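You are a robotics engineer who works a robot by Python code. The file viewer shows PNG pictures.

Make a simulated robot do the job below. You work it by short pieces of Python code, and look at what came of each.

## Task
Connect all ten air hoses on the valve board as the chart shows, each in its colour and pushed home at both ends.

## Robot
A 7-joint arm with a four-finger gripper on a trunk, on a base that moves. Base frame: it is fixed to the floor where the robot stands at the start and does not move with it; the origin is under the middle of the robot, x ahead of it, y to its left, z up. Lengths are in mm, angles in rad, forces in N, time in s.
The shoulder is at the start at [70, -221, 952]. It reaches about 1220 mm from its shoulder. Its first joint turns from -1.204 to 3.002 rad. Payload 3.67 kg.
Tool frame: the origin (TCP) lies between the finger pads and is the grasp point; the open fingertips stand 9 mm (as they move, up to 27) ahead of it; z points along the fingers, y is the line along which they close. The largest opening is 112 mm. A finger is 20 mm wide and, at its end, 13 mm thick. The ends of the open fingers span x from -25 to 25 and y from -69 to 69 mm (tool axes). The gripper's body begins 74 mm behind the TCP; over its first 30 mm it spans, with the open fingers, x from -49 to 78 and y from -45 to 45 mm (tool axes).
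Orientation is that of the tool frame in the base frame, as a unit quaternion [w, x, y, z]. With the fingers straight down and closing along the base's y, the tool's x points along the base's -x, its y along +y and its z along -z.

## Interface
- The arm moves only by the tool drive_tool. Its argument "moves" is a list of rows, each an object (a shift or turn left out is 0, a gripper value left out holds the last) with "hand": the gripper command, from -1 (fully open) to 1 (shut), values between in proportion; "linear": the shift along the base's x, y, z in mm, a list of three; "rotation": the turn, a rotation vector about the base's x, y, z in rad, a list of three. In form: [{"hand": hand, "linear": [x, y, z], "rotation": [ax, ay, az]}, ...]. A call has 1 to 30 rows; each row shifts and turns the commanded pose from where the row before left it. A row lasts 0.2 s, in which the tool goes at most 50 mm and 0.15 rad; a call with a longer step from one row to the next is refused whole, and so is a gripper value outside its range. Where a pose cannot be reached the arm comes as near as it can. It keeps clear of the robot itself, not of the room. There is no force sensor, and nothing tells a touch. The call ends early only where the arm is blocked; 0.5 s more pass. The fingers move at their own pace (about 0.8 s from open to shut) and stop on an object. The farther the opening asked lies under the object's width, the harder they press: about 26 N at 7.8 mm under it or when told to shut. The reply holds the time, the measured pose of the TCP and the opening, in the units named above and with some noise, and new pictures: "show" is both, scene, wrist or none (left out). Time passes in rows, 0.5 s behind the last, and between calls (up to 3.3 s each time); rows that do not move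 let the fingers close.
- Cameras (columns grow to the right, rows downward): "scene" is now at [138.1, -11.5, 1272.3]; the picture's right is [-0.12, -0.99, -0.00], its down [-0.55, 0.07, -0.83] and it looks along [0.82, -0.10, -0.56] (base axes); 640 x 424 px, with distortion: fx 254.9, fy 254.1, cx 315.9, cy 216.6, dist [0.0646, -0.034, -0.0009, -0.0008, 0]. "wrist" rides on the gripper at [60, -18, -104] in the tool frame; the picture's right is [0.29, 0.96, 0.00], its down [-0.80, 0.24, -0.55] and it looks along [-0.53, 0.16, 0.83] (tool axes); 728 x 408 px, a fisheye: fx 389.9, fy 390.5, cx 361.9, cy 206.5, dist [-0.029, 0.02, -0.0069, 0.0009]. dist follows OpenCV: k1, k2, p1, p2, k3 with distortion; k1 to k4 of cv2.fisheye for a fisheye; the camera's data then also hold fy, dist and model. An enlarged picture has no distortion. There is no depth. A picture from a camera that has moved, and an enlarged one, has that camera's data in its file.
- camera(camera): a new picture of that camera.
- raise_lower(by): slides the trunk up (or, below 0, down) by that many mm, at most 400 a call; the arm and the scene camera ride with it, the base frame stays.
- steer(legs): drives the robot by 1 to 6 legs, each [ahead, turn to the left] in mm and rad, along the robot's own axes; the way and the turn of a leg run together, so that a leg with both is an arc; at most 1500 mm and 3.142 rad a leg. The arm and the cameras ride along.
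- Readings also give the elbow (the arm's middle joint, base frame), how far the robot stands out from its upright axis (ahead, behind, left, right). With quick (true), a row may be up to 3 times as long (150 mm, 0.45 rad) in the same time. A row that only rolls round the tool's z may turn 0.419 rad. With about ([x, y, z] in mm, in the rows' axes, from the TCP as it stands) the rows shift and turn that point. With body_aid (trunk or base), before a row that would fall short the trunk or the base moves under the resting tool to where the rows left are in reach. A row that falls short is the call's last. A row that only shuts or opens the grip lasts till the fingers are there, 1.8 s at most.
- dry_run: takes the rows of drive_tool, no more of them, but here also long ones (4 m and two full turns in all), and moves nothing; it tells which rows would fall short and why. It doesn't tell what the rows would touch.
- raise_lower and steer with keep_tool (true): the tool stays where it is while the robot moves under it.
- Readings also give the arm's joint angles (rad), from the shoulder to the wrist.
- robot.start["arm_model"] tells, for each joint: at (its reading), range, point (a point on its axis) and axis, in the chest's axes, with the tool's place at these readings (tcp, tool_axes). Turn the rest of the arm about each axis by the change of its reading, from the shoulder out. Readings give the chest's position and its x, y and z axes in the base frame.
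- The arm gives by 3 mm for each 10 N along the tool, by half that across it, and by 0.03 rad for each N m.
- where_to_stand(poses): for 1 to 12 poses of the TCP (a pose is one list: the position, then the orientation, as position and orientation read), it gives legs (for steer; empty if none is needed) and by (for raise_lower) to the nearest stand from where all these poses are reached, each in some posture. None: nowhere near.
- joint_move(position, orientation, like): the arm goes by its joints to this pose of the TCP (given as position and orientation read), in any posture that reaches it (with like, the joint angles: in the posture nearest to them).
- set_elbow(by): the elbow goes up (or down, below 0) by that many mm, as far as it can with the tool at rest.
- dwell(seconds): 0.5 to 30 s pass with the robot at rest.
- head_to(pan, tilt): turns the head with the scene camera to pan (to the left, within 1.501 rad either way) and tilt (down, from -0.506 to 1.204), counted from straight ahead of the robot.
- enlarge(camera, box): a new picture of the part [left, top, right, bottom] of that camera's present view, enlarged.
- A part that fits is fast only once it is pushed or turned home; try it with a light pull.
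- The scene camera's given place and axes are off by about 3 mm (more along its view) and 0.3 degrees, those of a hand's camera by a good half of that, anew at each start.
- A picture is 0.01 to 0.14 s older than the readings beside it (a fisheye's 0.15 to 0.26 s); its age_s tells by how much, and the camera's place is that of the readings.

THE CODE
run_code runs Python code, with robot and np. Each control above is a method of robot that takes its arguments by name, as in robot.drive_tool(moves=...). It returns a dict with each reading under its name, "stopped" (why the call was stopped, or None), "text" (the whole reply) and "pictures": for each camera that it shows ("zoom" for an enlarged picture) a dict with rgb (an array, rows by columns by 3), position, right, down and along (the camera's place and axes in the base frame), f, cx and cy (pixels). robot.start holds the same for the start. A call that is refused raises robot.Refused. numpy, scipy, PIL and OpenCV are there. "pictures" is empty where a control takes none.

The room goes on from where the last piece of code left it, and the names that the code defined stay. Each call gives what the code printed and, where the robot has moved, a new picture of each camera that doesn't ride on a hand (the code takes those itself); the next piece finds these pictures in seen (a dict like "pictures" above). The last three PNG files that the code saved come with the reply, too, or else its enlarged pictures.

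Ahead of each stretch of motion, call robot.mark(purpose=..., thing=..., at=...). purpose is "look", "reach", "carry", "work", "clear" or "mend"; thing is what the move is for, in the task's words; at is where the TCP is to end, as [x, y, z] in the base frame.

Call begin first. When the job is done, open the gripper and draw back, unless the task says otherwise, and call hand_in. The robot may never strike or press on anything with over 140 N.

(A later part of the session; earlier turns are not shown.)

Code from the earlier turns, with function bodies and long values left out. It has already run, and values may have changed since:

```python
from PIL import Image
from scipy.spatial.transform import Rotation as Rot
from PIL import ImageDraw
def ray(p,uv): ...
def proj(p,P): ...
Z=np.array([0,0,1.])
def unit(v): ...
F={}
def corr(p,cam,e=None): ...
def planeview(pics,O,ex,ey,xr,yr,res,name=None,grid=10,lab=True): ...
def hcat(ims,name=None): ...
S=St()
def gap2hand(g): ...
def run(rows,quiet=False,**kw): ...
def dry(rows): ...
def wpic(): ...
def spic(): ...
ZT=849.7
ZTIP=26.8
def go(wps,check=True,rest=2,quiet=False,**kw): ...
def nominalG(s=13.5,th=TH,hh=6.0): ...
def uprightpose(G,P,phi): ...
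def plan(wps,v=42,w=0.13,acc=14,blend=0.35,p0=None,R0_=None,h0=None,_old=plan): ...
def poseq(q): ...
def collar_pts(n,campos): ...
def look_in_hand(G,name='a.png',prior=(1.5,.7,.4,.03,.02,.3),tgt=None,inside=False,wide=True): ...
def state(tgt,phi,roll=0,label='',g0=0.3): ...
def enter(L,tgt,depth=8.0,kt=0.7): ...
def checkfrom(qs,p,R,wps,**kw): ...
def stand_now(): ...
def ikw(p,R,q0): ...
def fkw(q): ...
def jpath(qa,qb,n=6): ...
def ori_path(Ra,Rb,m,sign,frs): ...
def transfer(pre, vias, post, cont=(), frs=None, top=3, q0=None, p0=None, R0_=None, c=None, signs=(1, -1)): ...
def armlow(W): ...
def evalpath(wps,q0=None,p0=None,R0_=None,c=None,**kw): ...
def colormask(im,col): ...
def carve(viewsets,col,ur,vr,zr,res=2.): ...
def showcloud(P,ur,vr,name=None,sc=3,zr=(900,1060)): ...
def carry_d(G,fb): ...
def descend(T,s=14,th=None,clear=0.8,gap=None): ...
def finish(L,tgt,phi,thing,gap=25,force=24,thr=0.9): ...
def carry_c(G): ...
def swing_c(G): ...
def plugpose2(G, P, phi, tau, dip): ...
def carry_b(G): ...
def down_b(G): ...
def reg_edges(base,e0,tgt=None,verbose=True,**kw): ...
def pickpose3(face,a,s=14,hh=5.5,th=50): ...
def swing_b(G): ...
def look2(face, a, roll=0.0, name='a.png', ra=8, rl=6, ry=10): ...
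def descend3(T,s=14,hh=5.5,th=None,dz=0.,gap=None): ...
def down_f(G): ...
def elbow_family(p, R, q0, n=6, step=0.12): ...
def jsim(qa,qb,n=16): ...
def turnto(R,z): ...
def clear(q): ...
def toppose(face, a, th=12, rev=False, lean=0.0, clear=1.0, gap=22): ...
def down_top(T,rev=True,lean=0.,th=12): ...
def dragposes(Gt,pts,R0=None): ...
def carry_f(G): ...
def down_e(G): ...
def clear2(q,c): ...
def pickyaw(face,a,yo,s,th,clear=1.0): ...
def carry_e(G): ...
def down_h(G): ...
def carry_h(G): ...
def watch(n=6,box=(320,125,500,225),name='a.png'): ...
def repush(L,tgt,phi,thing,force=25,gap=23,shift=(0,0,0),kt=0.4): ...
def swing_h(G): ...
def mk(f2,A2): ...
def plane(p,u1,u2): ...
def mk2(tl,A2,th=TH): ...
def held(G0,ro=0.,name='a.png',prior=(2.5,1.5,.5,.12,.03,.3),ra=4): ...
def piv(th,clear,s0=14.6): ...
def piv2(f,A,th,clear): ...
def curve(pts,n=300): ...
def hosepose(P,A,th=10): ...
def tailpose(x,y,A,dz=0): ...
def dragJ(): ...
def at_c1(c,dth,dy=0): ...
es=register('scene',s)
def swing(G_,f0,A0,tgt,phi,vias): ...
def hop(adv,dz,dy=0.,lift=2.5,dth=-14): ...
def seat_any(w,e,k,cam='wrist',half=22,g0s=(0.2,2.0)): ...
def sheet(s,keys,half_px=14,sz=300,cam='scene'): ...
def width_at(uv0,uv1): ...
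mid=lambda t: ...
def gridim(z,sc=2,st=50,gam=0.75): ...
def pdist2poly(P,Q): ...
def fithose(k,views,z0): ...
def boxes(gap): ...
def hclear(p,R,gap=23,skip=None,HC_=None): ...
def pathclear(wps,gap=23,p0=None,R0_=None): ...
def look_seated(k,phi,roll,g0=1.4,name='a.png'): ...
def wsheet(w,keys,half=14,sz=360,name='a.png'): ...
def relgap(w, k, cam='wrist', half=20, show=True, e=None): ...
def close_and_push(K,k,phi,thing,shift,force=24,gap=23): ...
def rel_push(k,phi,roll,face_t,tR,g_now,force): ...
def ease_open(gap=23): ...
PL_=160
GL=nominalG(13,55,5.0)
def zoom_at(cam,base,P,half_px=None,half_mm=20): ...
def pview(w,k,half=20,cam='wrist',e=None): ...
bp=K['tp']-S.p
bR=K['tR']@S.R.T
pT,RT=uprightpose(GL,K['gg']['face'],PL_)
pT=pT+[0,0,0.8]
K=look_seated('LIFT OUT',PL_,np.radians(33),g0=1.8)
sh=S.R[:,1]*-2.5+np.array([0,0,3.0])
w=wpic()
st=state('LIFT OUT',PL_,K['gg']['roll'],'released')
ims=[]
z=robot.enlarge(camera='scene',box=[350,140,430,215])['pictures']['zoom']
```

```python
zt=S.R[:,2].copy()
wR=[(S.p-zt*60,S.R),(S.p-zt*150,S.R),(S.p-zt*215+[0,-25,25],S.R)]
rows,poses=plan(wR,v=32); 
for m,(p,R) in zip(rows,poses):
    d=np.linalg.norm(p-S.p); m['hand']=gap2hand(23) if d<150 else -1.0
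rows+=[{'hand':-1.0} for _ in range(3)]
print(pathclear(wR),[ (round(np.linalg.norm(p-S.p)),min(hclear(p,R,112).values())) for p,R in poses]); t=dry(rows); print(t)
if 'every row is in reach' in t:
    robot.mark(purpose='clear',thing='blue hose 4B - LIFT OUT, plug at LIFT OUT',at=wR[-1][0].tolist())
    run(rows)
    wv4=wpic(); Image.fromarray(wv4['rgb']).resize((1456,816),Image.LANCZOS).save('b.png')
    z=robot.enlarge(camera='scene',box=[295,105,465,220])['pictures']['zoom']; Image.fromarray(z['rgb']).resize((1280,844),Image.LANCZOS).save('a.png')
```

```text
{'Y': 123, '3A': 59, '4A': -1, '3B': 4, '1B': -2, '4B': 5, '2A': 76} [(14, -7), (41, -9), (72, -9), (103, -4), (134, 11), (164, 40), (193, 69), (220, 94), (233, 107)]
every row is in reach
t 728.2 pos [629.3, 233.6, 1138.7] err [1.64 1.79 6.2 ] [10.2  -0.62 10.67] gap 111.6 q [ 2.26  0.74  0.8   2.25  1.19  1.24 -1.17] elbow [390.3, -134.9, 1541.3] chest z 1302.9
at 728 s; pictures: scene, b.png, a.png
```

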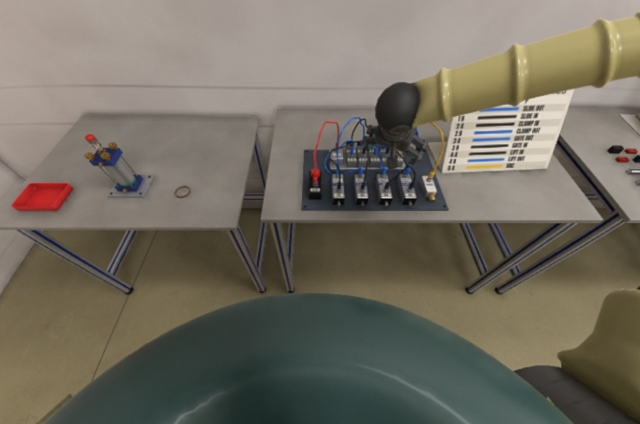

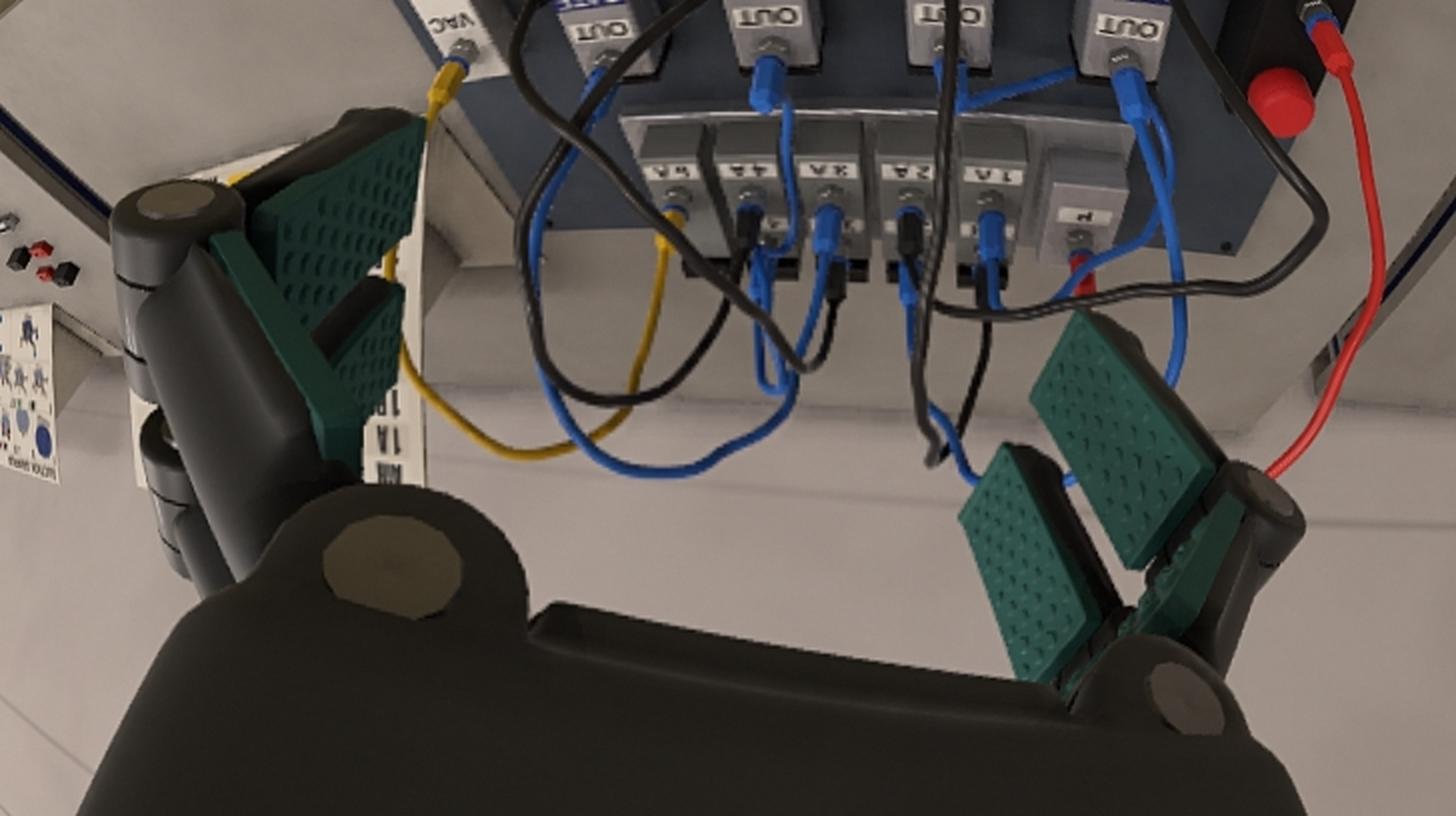

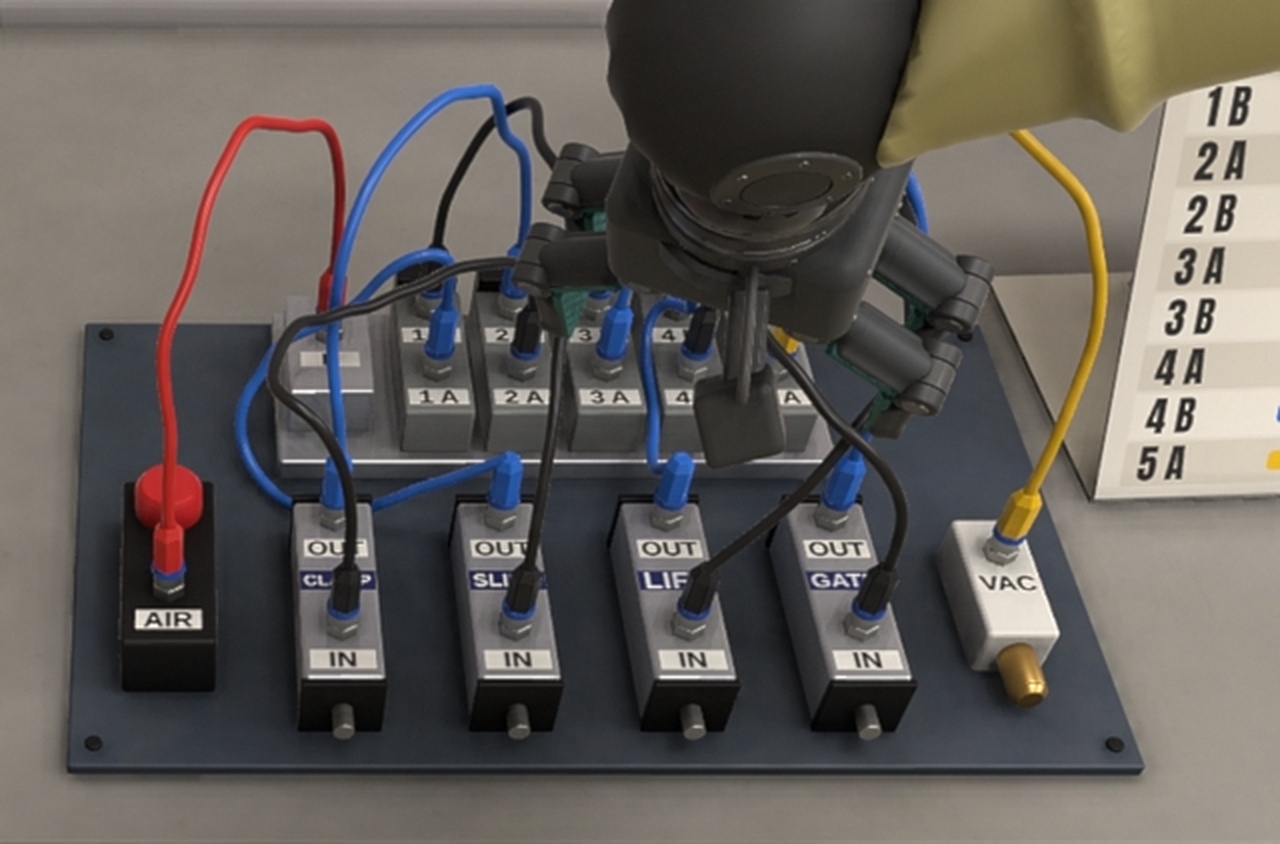

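```python
ims=[]
for k in ['AIR','LIFT OUT','CLAMP OUT','VAC','1A','2A','3A','4A']:
    try: ims.append(relgap(wv4,k).resize((180,260)))
    except Exception as ex: print(k,ex)
hcat(ims,'b.png')
hcat([pview(wv4,k) for k in ['AIR','LIFT OUT','CLAMP OUT','2A','3A']],'a.png')
s=spic(); print('scene')
for k in ['AIR','CLAMP IN','SLIDE IN','LIFT IN','GATE IN','SLIDE OUT','LIFT OUT','GATE OUT','VAC']:
    try: relgap(s,k,cam='scene',e=es)
    except Exception as ex: print(k,ex)
z=robot.enlarge(camera='scene',box=[290,155,350,205])['pictures']['zoom']; Image.fromarray(z['rgb']).point(lambda v:int(255*(v/255)**0.7)).save('c.png')
print(proj(corr(s,'s',es),[[868,-36,ZT+2],[929,-456,ZT+2]]))
```

```text
AIR gap 0.90 inl 109 collar shift [-0.3  0.3 -2.6] score 0.44 elev 46
LIFT OUT gap 0.18 inl 120 collar shift [-0.1 -0.6 -2.9] score 0.34 elev 48
CLAMP OUT gap 0.67 inl 114 collar shift [-0.1  0.1 -2.9] score 0.41 elev 47
VAC gap 0.23 inl 129 collar shift [-0.6 -0.7 -2. ] score 0.33 elev 41
1A gap 0.04 inl 110 collar shift [ 0.  -0.1 -2.6] score 0.38 elev 38
2A gap 0.20 inl 111 collar shift [ 0.  -0.4 -2.7] score 0.37 elev 38
3A gap 0.18 inl 120 collar shift [-0.  -0.6 -2.6] score 0.35 elev 38
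4A gap 0.33 inl 125 collar shift [-0.1 -0.7 -2.5] score 0.35 elev 37
scene
AIR gap 1.21 inl 111 collar shift [-0.1  0.6 -0.1] score 0.13 elev 47
CLAMP IN gap 0.21 inl 130 collar shift [0.  0.3 0.5] score 0.16 elev 48
SLIDE IN gap 0.41 inl 128 collar shift [0.  0.3 0.2] score 0.16 elev 47
LIFT IN gap -0.00 inl 117 collar shift [0.  0.1 0. ] score 0.16 elev 46
GATE IN gap 0.29 inl 123 collar shift [ 0.1  0.1 -0.1] score 0.16 elev 44
SLIDE OUT gap -0.34 inl 126 collar shift [0.  0.1 0.3] score 0.15 elev 44
LIFT OUT gap -0.29 inl 106 collar shift [0.  0.1 0.1] score 0.15 elev 43
GATE OUT gap -0.56 inl 109 collar shift [-0.1 -0.1  0. ] score 0.15 elev 42
VAC gap 0.06 inl 126 collar shift [0.1 0.1 0.2] score 0.13 elev 41
[[439.86 170.59]
 [545.8  167.67]]
at 728 s; pictures: b.png, a.png, c.png
```

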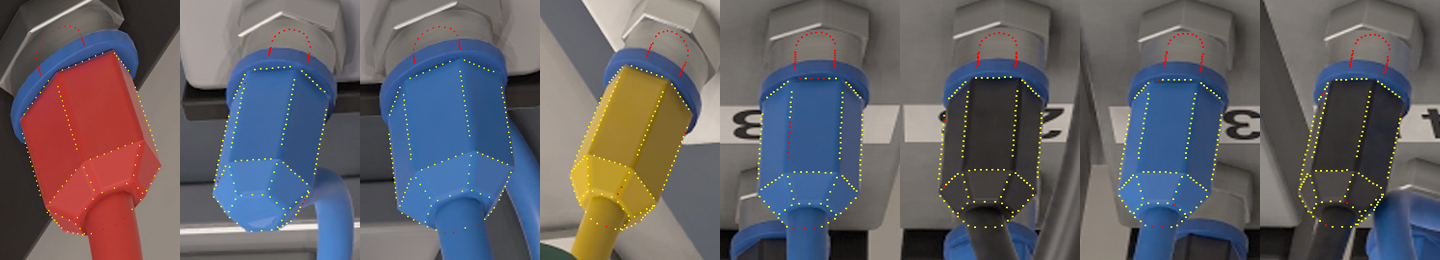

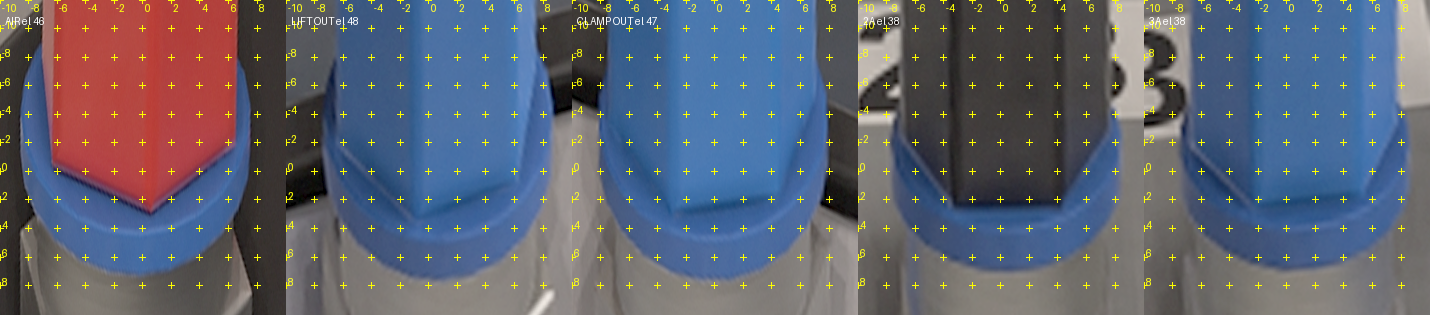

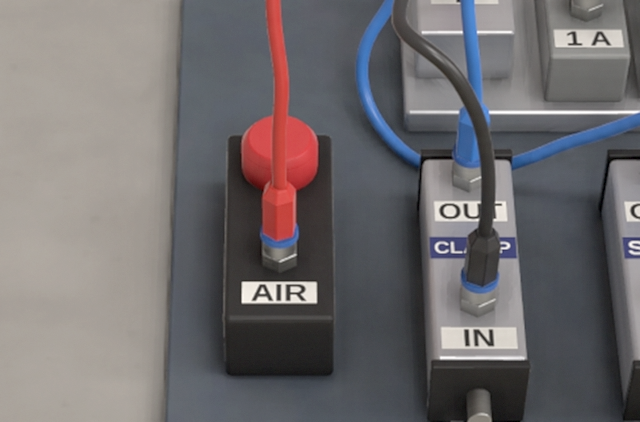

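```python
def fine(w,k,n=4,cam='wrist',e=None,res=0.03):
    acc=0
    for i in range(n):
        z=zoom_at(cam,w,F[k]+[0,0,0],half_px=24); acc=acc+z['rgb'].astype(float)
    z=dict(z,rgb=(acc/n).astype(np.uint8)); cz=corr(z,cam[0],e); v=unit((F[k]-cz['position'])*[1,1,0]); ex=np.cross(v,Z)
    im=planeview([cz],F[k]-v*6.5,ex,-Z,(-10,10),(-8,10),res,grid=1).point(lambda v:int(255*(v/255)**0.6)); ImageDraw.Draw(im).text((25,25),k,fill=(255,255,255)); return im
hcat([fine(wv4,'AIR'),fine(wv4,'LIFT OUT')],'a.png')
```

```text
at 728 s; pictures: a.png
```

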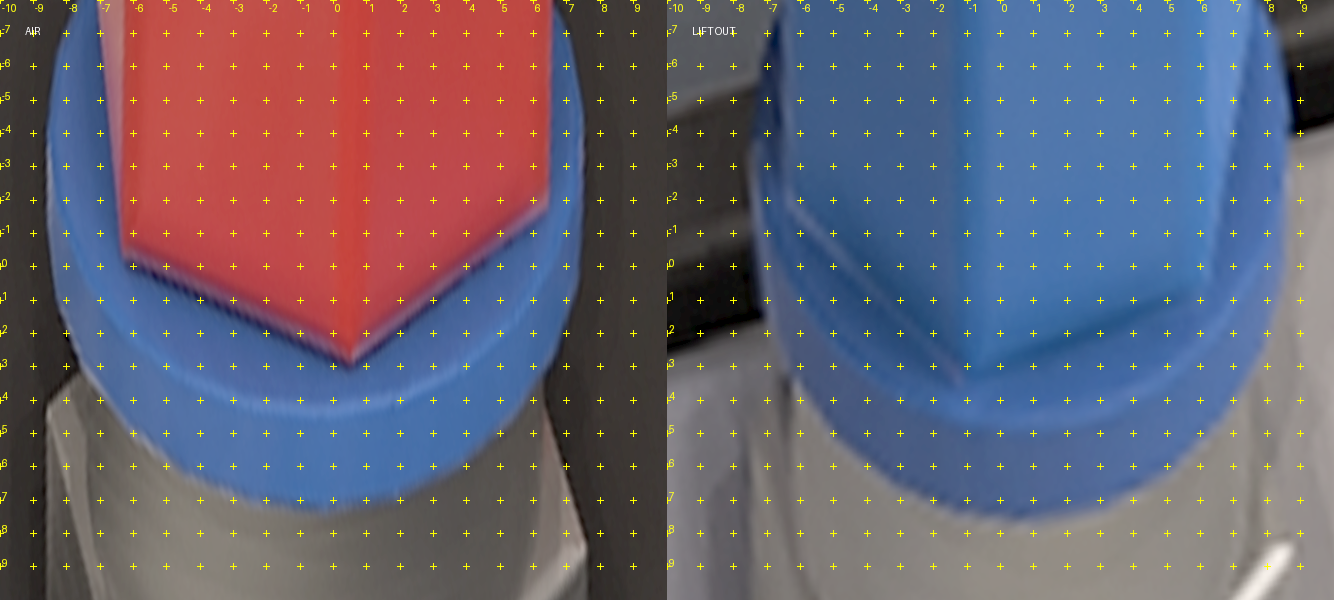

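```python
PA=173; GA=nominalG(13.5,58,6.0); pA,RA=uprightpose(GA,F['AIR']+[0,0,0.6],PA)
Rs0=S.R.copy(); mid=lambda t:Rot.from_rotvec(Rot.from_matrix(RA@Rs0.T).as_rotvec()*t).as_matrix()@Rs0
wA=[(np.array([600,350,1125.]),mid(.5)),(pA-RA[:,2]*130+[0,4,0],RA),(pA-RA[:,2]*45+[0,0,-3],RA)]
print(evalpath(wA+[(pA,RA)])[2],pathclear(wA+[(pA,RA)]),pathclear(wA[:1],gap=112),'C2',pA+RA@[25,0,ZTIP],'C1',pA+RA@[-25,0,ZTIP])
rows,poses=plan(wA,v=38)
for m in rows: m['hand']=gap2hand(24)
rows+=[{},{}]; t=dry(rows); print(t)
if 'every row is in reach' in t:
    robot.mark(purpose='mend',thing='red hose AIR - P, plug at AIR',at=pA.tolist())
    run(rows); K=look_seated('AIR',PA,np.radians(27),g0=0.6); relgap(K['w'],'AIR')
```

```text
{'rows': 11, 'miss': 0.1, 'chart': 463, 'low': 203, 'mar': 0.26, 'dq': 0.07, 'elbow': [530, 94, 1428]} {'Y': 225, '3A': 178, '4A': 139, '3B': 121, '1B': 119, '4B': 213, '2A': 26} {'Y': 216, '3A': 177, '4A': 132, '3B': 123, '1B': 110, '4B': 217, '2A': 82} C2 [651.09 457.2  903.56] C1 [693.17 452.04 930.06]
every row is in reach
t 731.2 pos [635.8, 461.4, 976.8] err [1.43 2.14 2.1 ] [7.94 1.97 7.83] gap 23.5 q [ 1.92  0.29  0.88  2.    1.06  1.12 -1.02] elbow [523.1, 87.7, 1452.6] chest z 1301.6
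edges ['CLAMP IN 23/27', 'AIR 17/22'] e [-0.72 -0.56  0.34  0.1  -0.79  1.31]
AIR face-collar [-0.21 -0.17  0.61] tilt [-1.22 -0.37] inl 89
roll 26.022457121967772 tool-cmd [0.7  1.43 1.55] [6.73 2.08 3.7 ] face in tool [-13.16  -2.28  78.4 ]
AIR gap 0.51 inl 85 collar shift [0.  0.6 0.3] score 0.35 elev 37
at 731 s; pictures: scene, a.png
```

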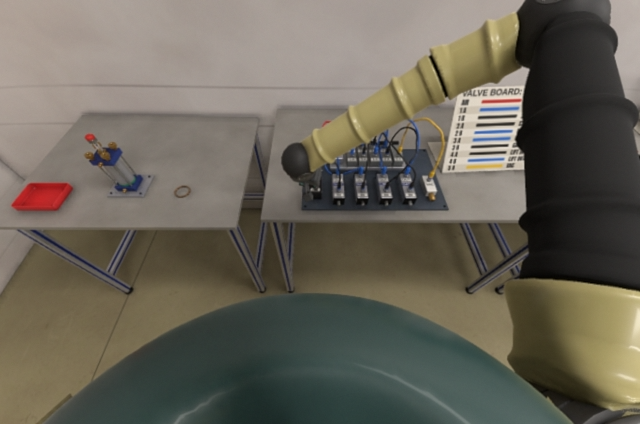

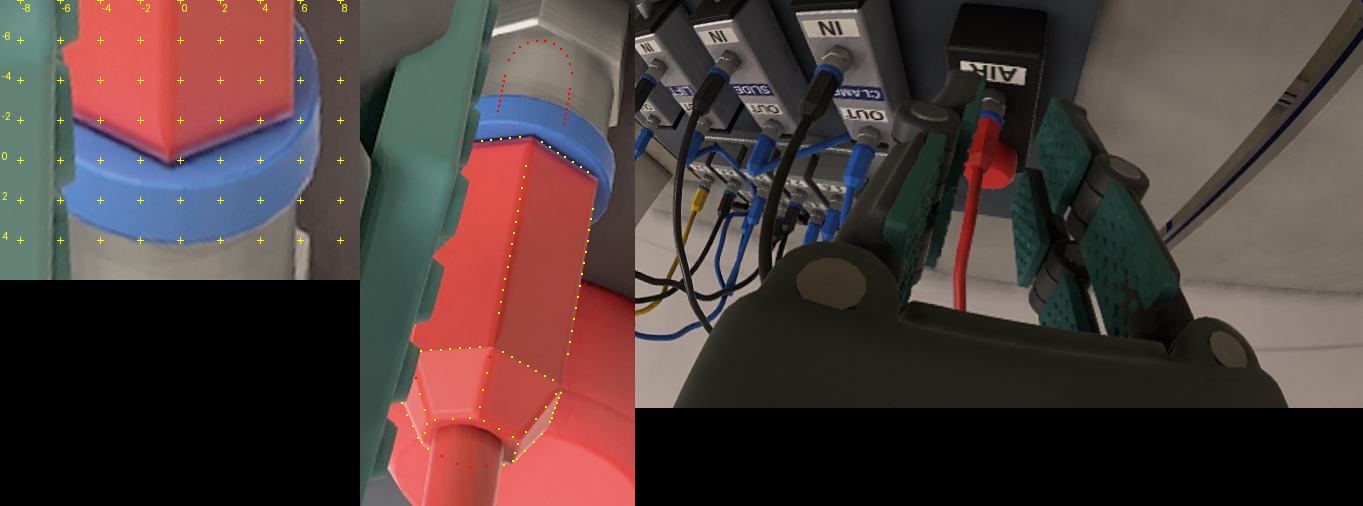

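```python
bp=K['tp']-S.p; bR=K['tR']@S.R.T
pT,RT=uprightpose(GA,K['gg']['face'],PA)
go([(pT-bp,bR.T@RT)],v=20,acc=9)
K=look_seated('AIR',PA,np.radians(27),g0=0.6); print(GA['face'],'C2',K['tp']+K['tR']@[25,0,ZTIP])
hcat([pview(K['w'],k) for k in ['CLAMP IN','SLIDE IN','LIFT IN','CLAMP OUT','SLIDE OUT']],'b.png')
for k in ['CLAMP IN','SLIDE IN','LIFT IN','CLAMP OUT']:
    try: relgap(K['w'],k)
    except Exception as ex: print(k,ex)
```

```text
t 732.5 pos [655.9, 456.2, 941.1] err [-1.23  1.45  3.1 ] [13.42  6.06  9.03] gap 23.5 q [ 1.87  0.29  0.86  1.94  1.02  1.09 -1.03] elbow [528.2, 90.1, 1426.1] chest z 1301.5
edges ['CLAMP IN 21/31', 'CLAMP OUT 17/27', 'SLIDE IN 18/30', 'AIR 30/32'] e [-0.42 -0.08 -0.7   0.81 -0.45  0.25]
AIR face-collar [-0.18  0.29  0.58] tilt [-1.13  0.31] inl 89
roll 26.100181130735816 tool-cmd [-2.05  1.51  3.16] [13.32  3.66  9.2 ] face in tool [-14.28   0.39  37.87]
[-12.76   0.    35.07] C2 [648.07 457.3  905.2 ]
CLAMP IN gap 0.30 inl 112 collar shift [0.2 0.4 1. ] score 0.42 elev 30
SLIDE IN gap 0.24 inl 98 collar shift [0.6 0.5 0.9] score 0.42 elev 22
LIFT IN 'NoneType' object is not subscriptable
CLAMP OUT gap -0.03 inl 92 collar shift [0.2 0.4 1.1] score 0.47 elev 22
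at 733 s; pictures: scene, a.png, b.png
```

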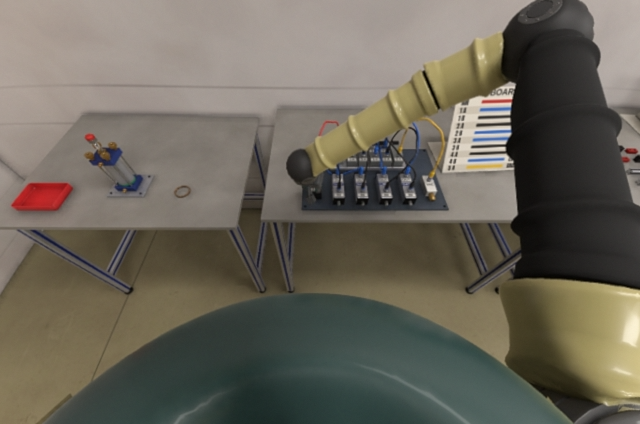

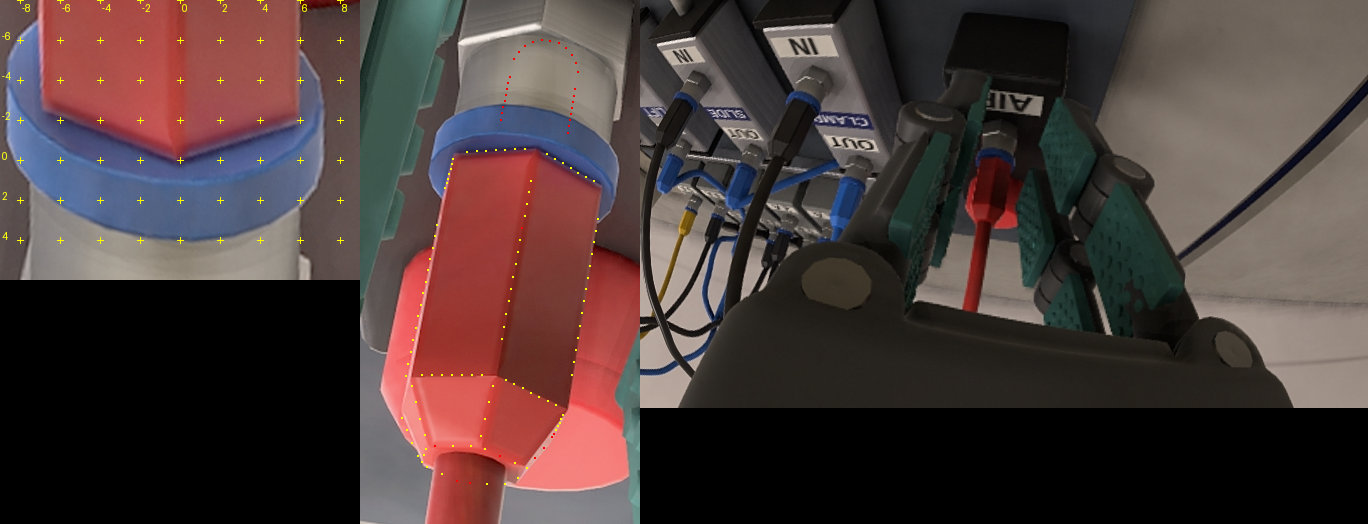

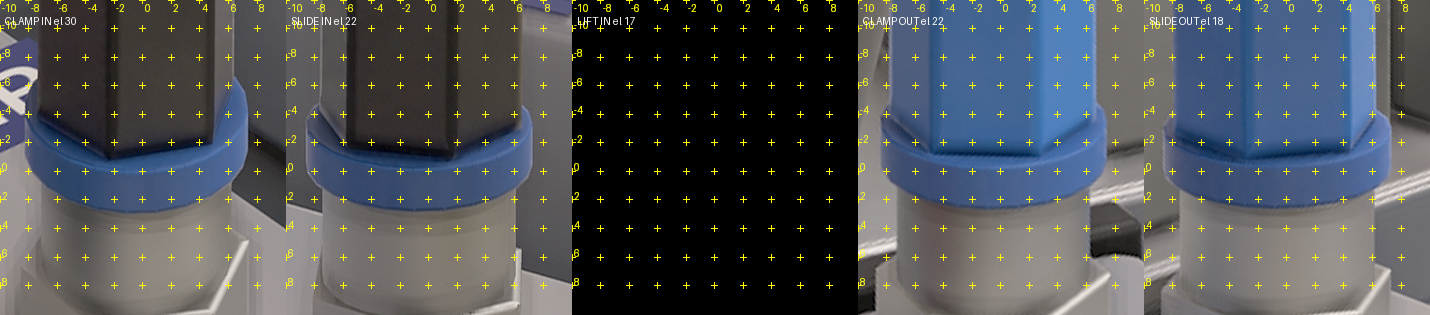

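```python
sh=K['tR']@(K['tR'].T@(K['gg']['face']-K['tp'])-GA['face'])
run([{'linear':(sh*.7).tolist()},{'linear':(sh*.3).tolist(),'hand':gap2hand(19)},{'hand':1.0},{'hand':1.0}])
st=state('AIR',PA,K['gg']['roll'],'gripped',g0=0.5); print('C2',S.tp+S.tR@[25,0,ZTIP])
if 11<S.last['finger_gap']<16.5 and (S.tp+S.tR@[25,0,ZTIP])[2]>901.5:
    ft=S.face_t.copy(); ft[1]=0
    rel_push('AIR',PA,K['gg']['roll'],ft,S.tR.copy(),0.6,29)
    st2=state('AIR',PA,K['gg']['roll'],'push'); print('C2',S.tp+S.tR@[25,0,ZTIP]); hcat([st,st2,Image.fromarray(S.w['rgb'])],'a.png')
else: hcat([st,Image.fromarray(S.w['rgb'])],'a.png')
```

```text
t 733.8 pos [659.3, 455.2, 938.9] err [-0.62  0.38  2.48] [3.58 2.82 6.34] gap 13.6 q [ 1.87  0.28  0.85  1.94  1.02  1.09 -1.04] elbow [527.3, 96.1, 1427.5] chest z 1301.5
gripped gap 0.37 inl 47 tool-cmd [-1.76  0.7   3.96] rot [3.17 1.6  8.52] face in tool [-11.97   0.6   35.88]
C2 [651.23 456.22 904.4 ]
push by [ 1.94 -0.24 -8.07]
t 734.9 pos [659.5, 455.6, 938.7] err [-2.36  1.02 10.35] [  3.43 -16.8    4.79] gap 13.0 q [ 1.87  0.28  0.85  1.93  1.03  1.09 -1.05] elbow [524.8, 94.8, 1426.2] chest z 1300.9
push gap 0.39 inl 56 tool-cmd [-3.5   1.54 12.07] rot [  4.32 -18.92   7.62] face in tool [-12.02  -0.16  35.75]
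C2 [651.26 456.96 904.47]
at 735 s; pictures: scene, a.png
```

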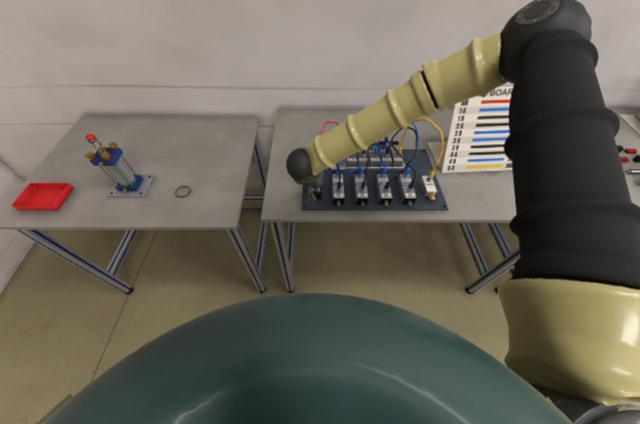

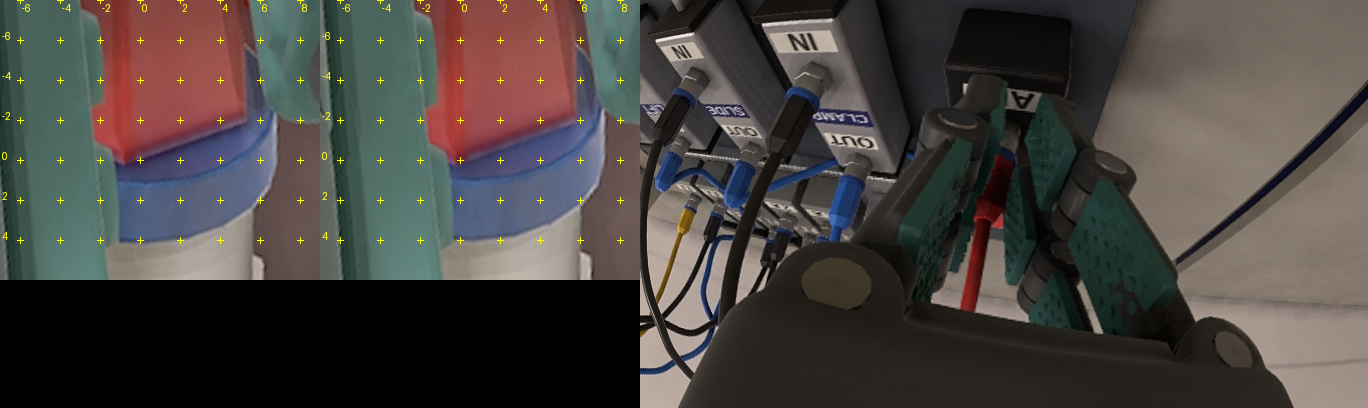

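```python
run([{'linear':[0.4,0,-2.0],'rotation':[0,0.003,0]},{'linear':[0.3,0,-1.5],'rotation':[0,0.003,0]},{},{}])
st3=state('AIR',PA,K['gg']['roll'],'push more'); print('C2',S.tp+S.tR@[25,0,ZTIP]); hcat([st,st2,st3],'a.png')
```

```text
t 735.8 pos [659.5, 455.6, 938.5] err [-3.06  1.02 13.65] [  2.68 -26.6    6.78] gap 13.0 q [ 1.87  0.28  0.85  1.93  1.03  1.09 -1.04] elbow [524.8, 94.8, 1426.2] chest z 1300.8
push more gap 0.38 inl 53 tool-cmd [-4.1   1.41 15.26] rot [  3.93 -27.56   8.99] face in tool [-12.05  -0.22  35.51]
C2 [651.46 456.81 904.14]
at 736 s; pictures: scene, a.png
```

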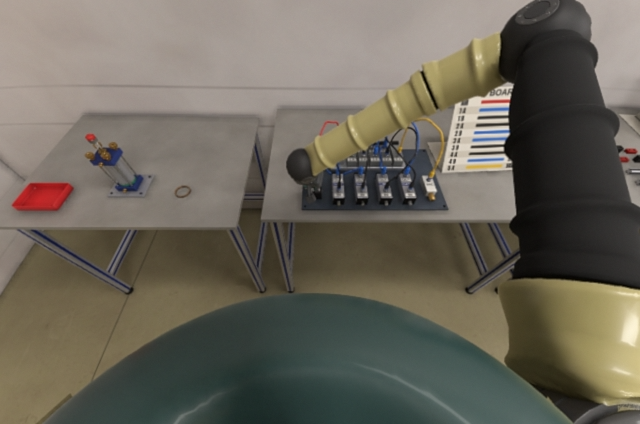

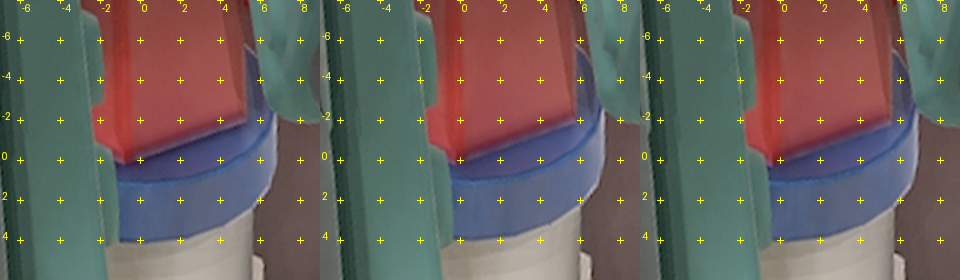

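```python
robot.mark(purpose='clear',thing='red hose AIR - P, plug at AIR',at=(S.p-S.R[:,2]*200).tolist())
ease_open(24)
w=wpic(); st4=state('AIR',PA,K['gg']['roll'],'released'); im=relgap(w,'AIR'); hcat([st4,fine(w,'AIR',n=2,res=0.04),Image.fromarray(w['rgb'])],'a.png')
```

```text
t 737.5 pos [659.5, 454.8, 937.3] err [-0.91 -0.19  3.12] [9.74 4.4  6.06] gap 24.1 q [ 1.87  0.28  0.85  1.93  1.03  1.08 -1.04] elbow [530.0, 94.6, 1428.3] chest z 1301.1
released gap -1.37 inl 57 tool-cmd [-0.61  0.32  1.41] rot [9.91 2.12 5.54] face in tool [-12.16   0.71  32.2 ]
AIR gap 0.19 inl 98 collar shift [-0.   0.1 -2.3] score 0.39 elev 30
at 738 s; pictures: scene, a.png
```

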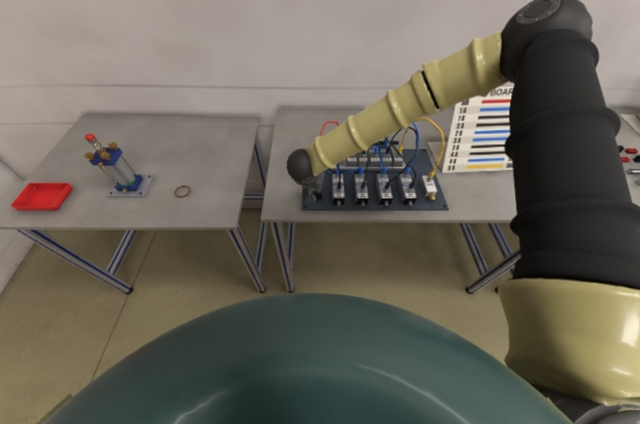

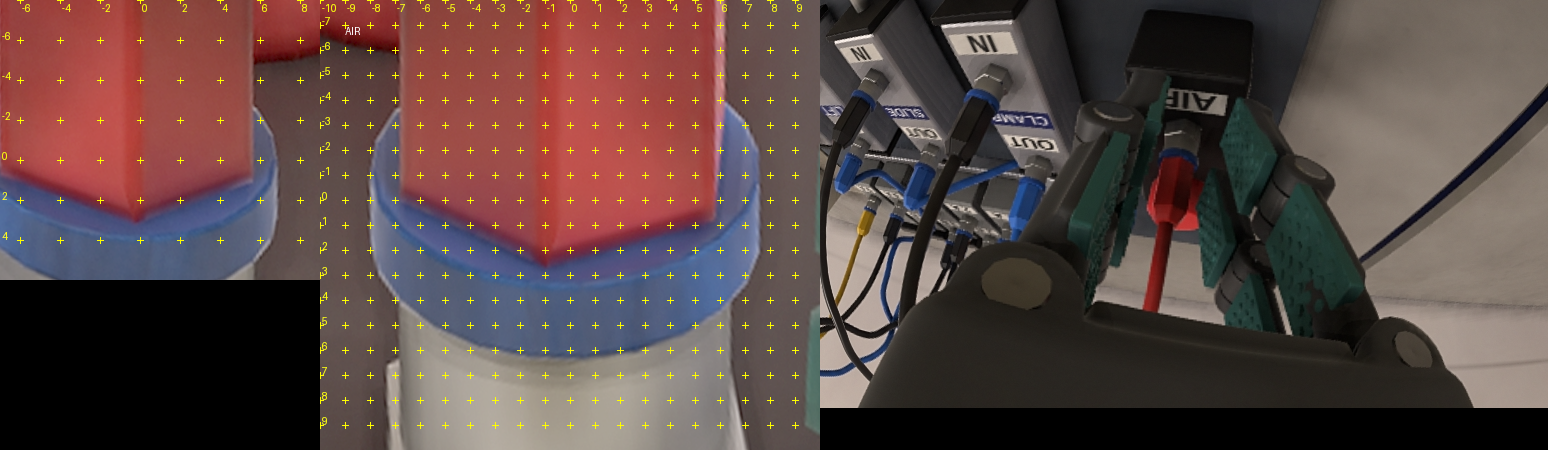

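```python
zt=S.R[:,2].copy()
wR=[(S.p-zt*70,S.R),(S.p-zt*160+[0,8,0],S.R),(S.p-zt*225+[10,30,25],S.R)]
rows,poses=plan(wR,v=38)
for m,(p,R) in zip(rows,poses): m['hand']=gap2hand(24) if np.linalg.norm(p-S.p)<110 else -1.0
rows+=[{'hand':-1.0} for _ in range(2)]
print([(round(np.linalg.norm(p-S.p)),min(hclear(p,R,112).values())) for p,R in poses]); t=dry(rows); print(t)
if 'every row is in reach' in t:
    robot.mark(purpose='clear',thing='red hose AIR - P, plug at AIR',at=wR[-1][0].tolist())
    run(rows)
    wv5=wpic(); Image.fromarray(wv5['rgb']).resize((1456,816),Image.LANCZOS).point(lambda v:int(255*(v/255)**0.75)).save('b.png')
    z=robot.enlarge(camera='scene',box=[295,105,465,220])['pictures']['zoom']; Image.fromarray(z['rgb']).resize((1280,844),Image.LANCZOS).save('a.png')
```

```text
[(13, 8), (38, 15), (73, 30), (107, 45), (141, 65), (175, 90), (209, 117), (233, 139), (246, 150)]
every row is in reach
t 739.9 pos [551.7, 501.2, 1155.2] err [-0.84  0.07  5.04] [9.59 1.93 5.98] gap 111.5 q [ 2.16  0.28  1.09  2.14  1.38  1.27 -1.06] elbow [469.3, 94.6, 1573.9] chest z 1301.5
at 740 s; pictures: scene, b.png, a.png
```

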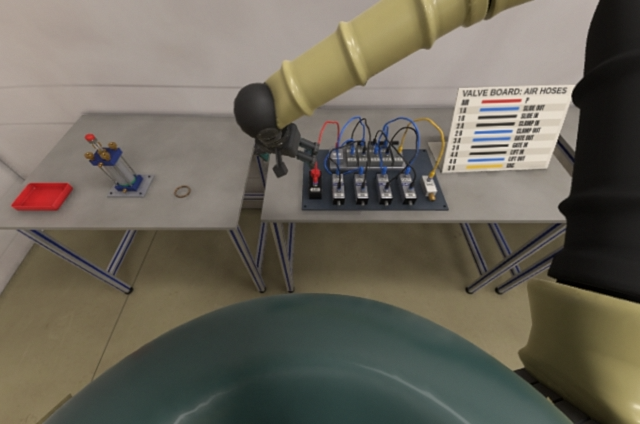

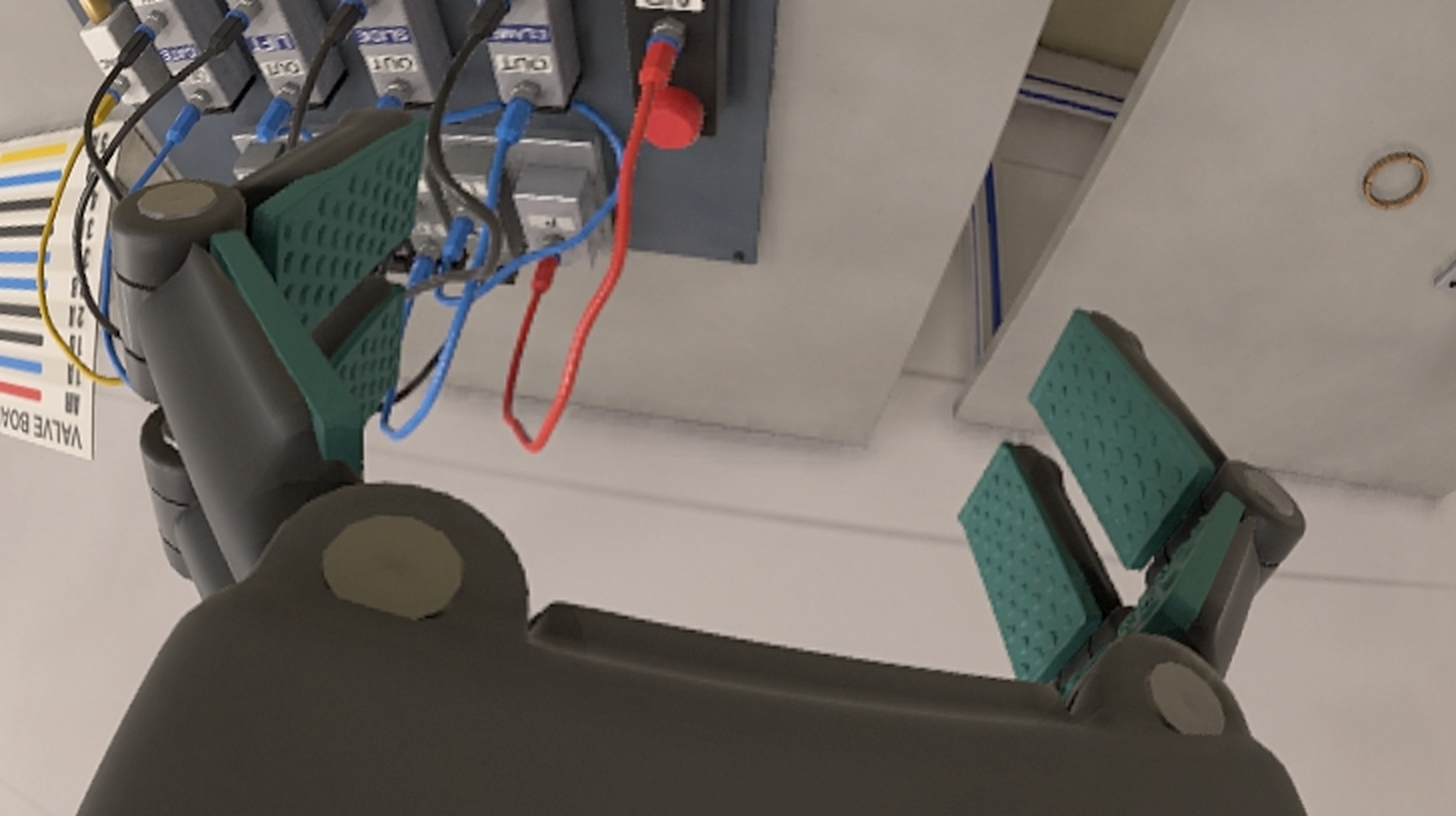

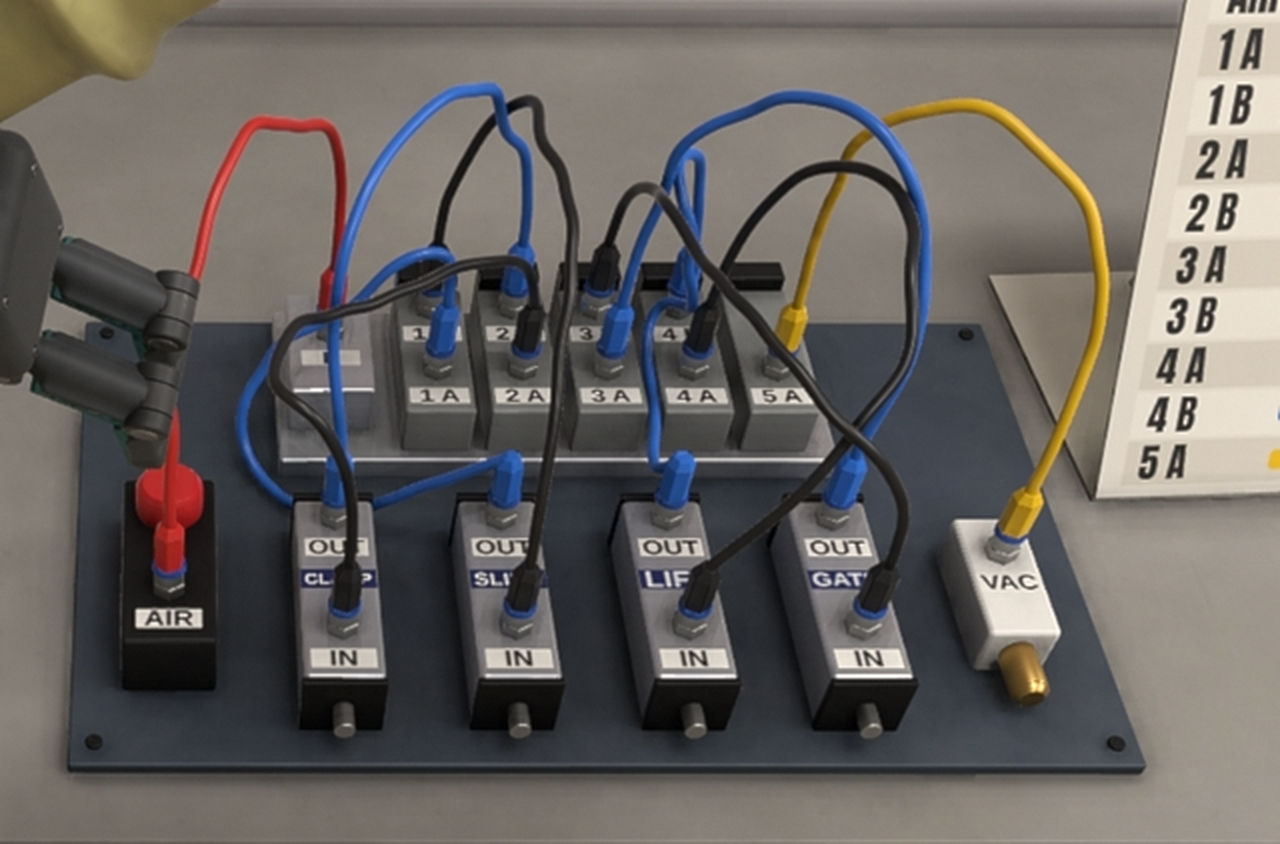

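```python
ims=[]
for k in ['AIR','GATE OUT','LIFT OUT','LIFT IN','GATE IN','SLIDE IN']:
    try: ims.append(relgap(wv5,k).resize((200,290)))
    except Exception as ex: print(k,ex)
s=spic(); print('scene')
for k in ['3B','5A','3A','4A','GATE OUT']:
    try: relgap(s,k,cam='scene',e=es)
    except Exception as ex: print(k,ex)
hcat(ims,'b.png')
z=robot.enlarge(camera='scene',box=[425,75,595,185])['pictures']['zoom']; im=Image.fromarray(z['rgb']); d=ImageDraw.Draw(im)
for q in proj(corr(z,'s',es),[[868,-36,ZT+2],[929,-456,ZT+2],[1013,-12,1116]]): d.ellipse([q[0]-4,q[1]-4,q[0]+4,q[1]+4],outline=(255,0,255))
im.save('a.png')
```

```text
AIR gap 0.62 inl 112 collar shift [-0.2 -1.   0.8] score 0.32 elev 50
GATE OUT gap -0.08 inl 101 collar shift [0.3 0.3 0.7] score 0.33 elev 31
LIFT OUT gap -0.07 inl 108 collar shift [0.  0.  0.7] score 0.36 elev 35
LIFT IN gap 0.09 inl 87 collar shift [0.2 0.2 1. ] score 0.37 elev 38
GATE IN gap 0.11 inl 89 collar shift [0.5 0.3 0.8] score 0.36 elev 33
SLIDE IN gap 0.50 inl 103 collar shift [0.  0.  1.2] score 0.38 elev 43
scene
3B gap -0.04 inl 118 collar shift [-0.  -0.1  0.6] score 0.12 elev 38
5A gap 0.35 inl 123 collar shift [-0.1 -0.4 -0.1] score 0.06 elev 38
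3A gap -0.22 inl 126 collar shift [-0.  -0.1  0.6] score 0.16 elev 39
4A gap 0.23 inl 99 collar shift [-0.1 -0.3  0.3] score 0.16 elev 39
GATE OUT gap -0.25 inl 113 collar shift [-0.1 -0.3  0. ] score 0.15 elev 42
at 740 s; pictures: b.png, a.png
```

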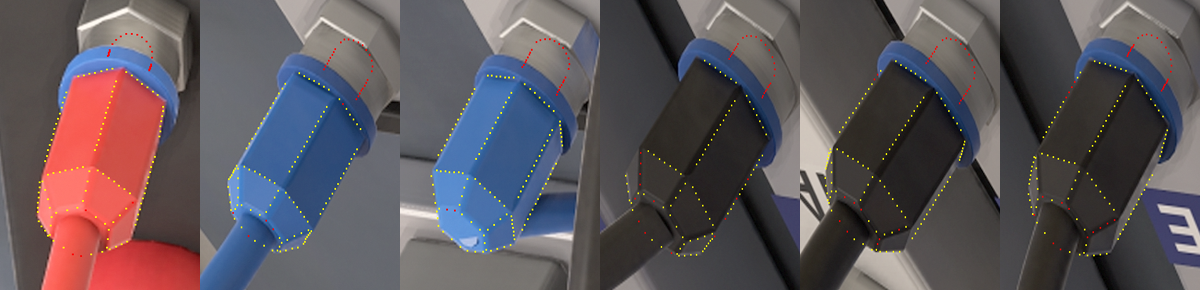

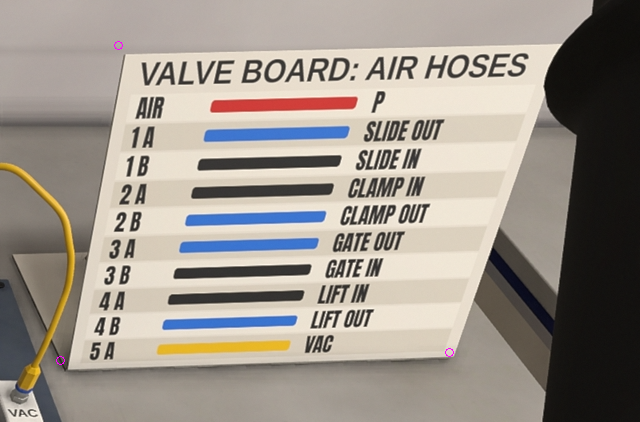

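```python
cz=corr(z,'s',es)
def onZ(c,uv,h):
    o,d=ray(c,uv); return o+d*(h-o[2])/d[2]
Pc=np.array([onZ(cz,(69,369),ZT+2),onZ(cz,(447,357),ZT+2),onZ(cz,(13,254),ZT+2)]); print(Pc)
p0=robot.start['pictures']['scene']; u=proj(corr(p0,'s'),Pc); print(u)
x0,y0=int(u[:,0].min()-40),int(u[:,1].min()-100); x1,y1=int(u[:,0].max()+40),int(u[:,1].max()+30)
im=Image.fromarray(p0['rgb']).crop((x0,y0,x1,y1)); im=im.resize((im.size[0]*5,im.size[1]*5),Image.LANCZOS); d=ImageDraw.Draw(im)
for q in (u-[x0,y0]+.5)*5: d.ellipse([q[0]-5,q[1]-5,q[0]+5,q[1]+5],outline=(255,0,255))
im.save('a.png')
```

```text
[[ 856.47  -43.33  851.7 ]
 [ 922.15 -451.13  851.7 ]
 [1043.75   -9.82  851.7 ]]
[[297.18 199.69]
 [408.74 183.61]
 [285.33 175.83]]
at 740 s; pictures: a.png
```

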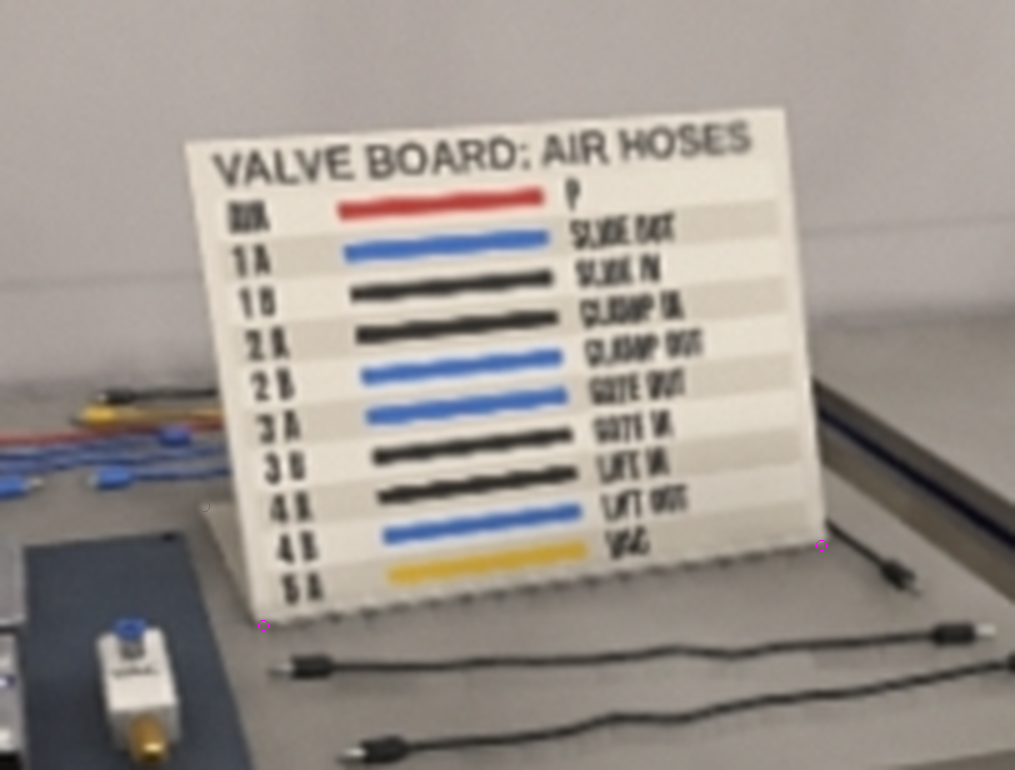

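Request:
hand_in()

```text
Handed in.
```

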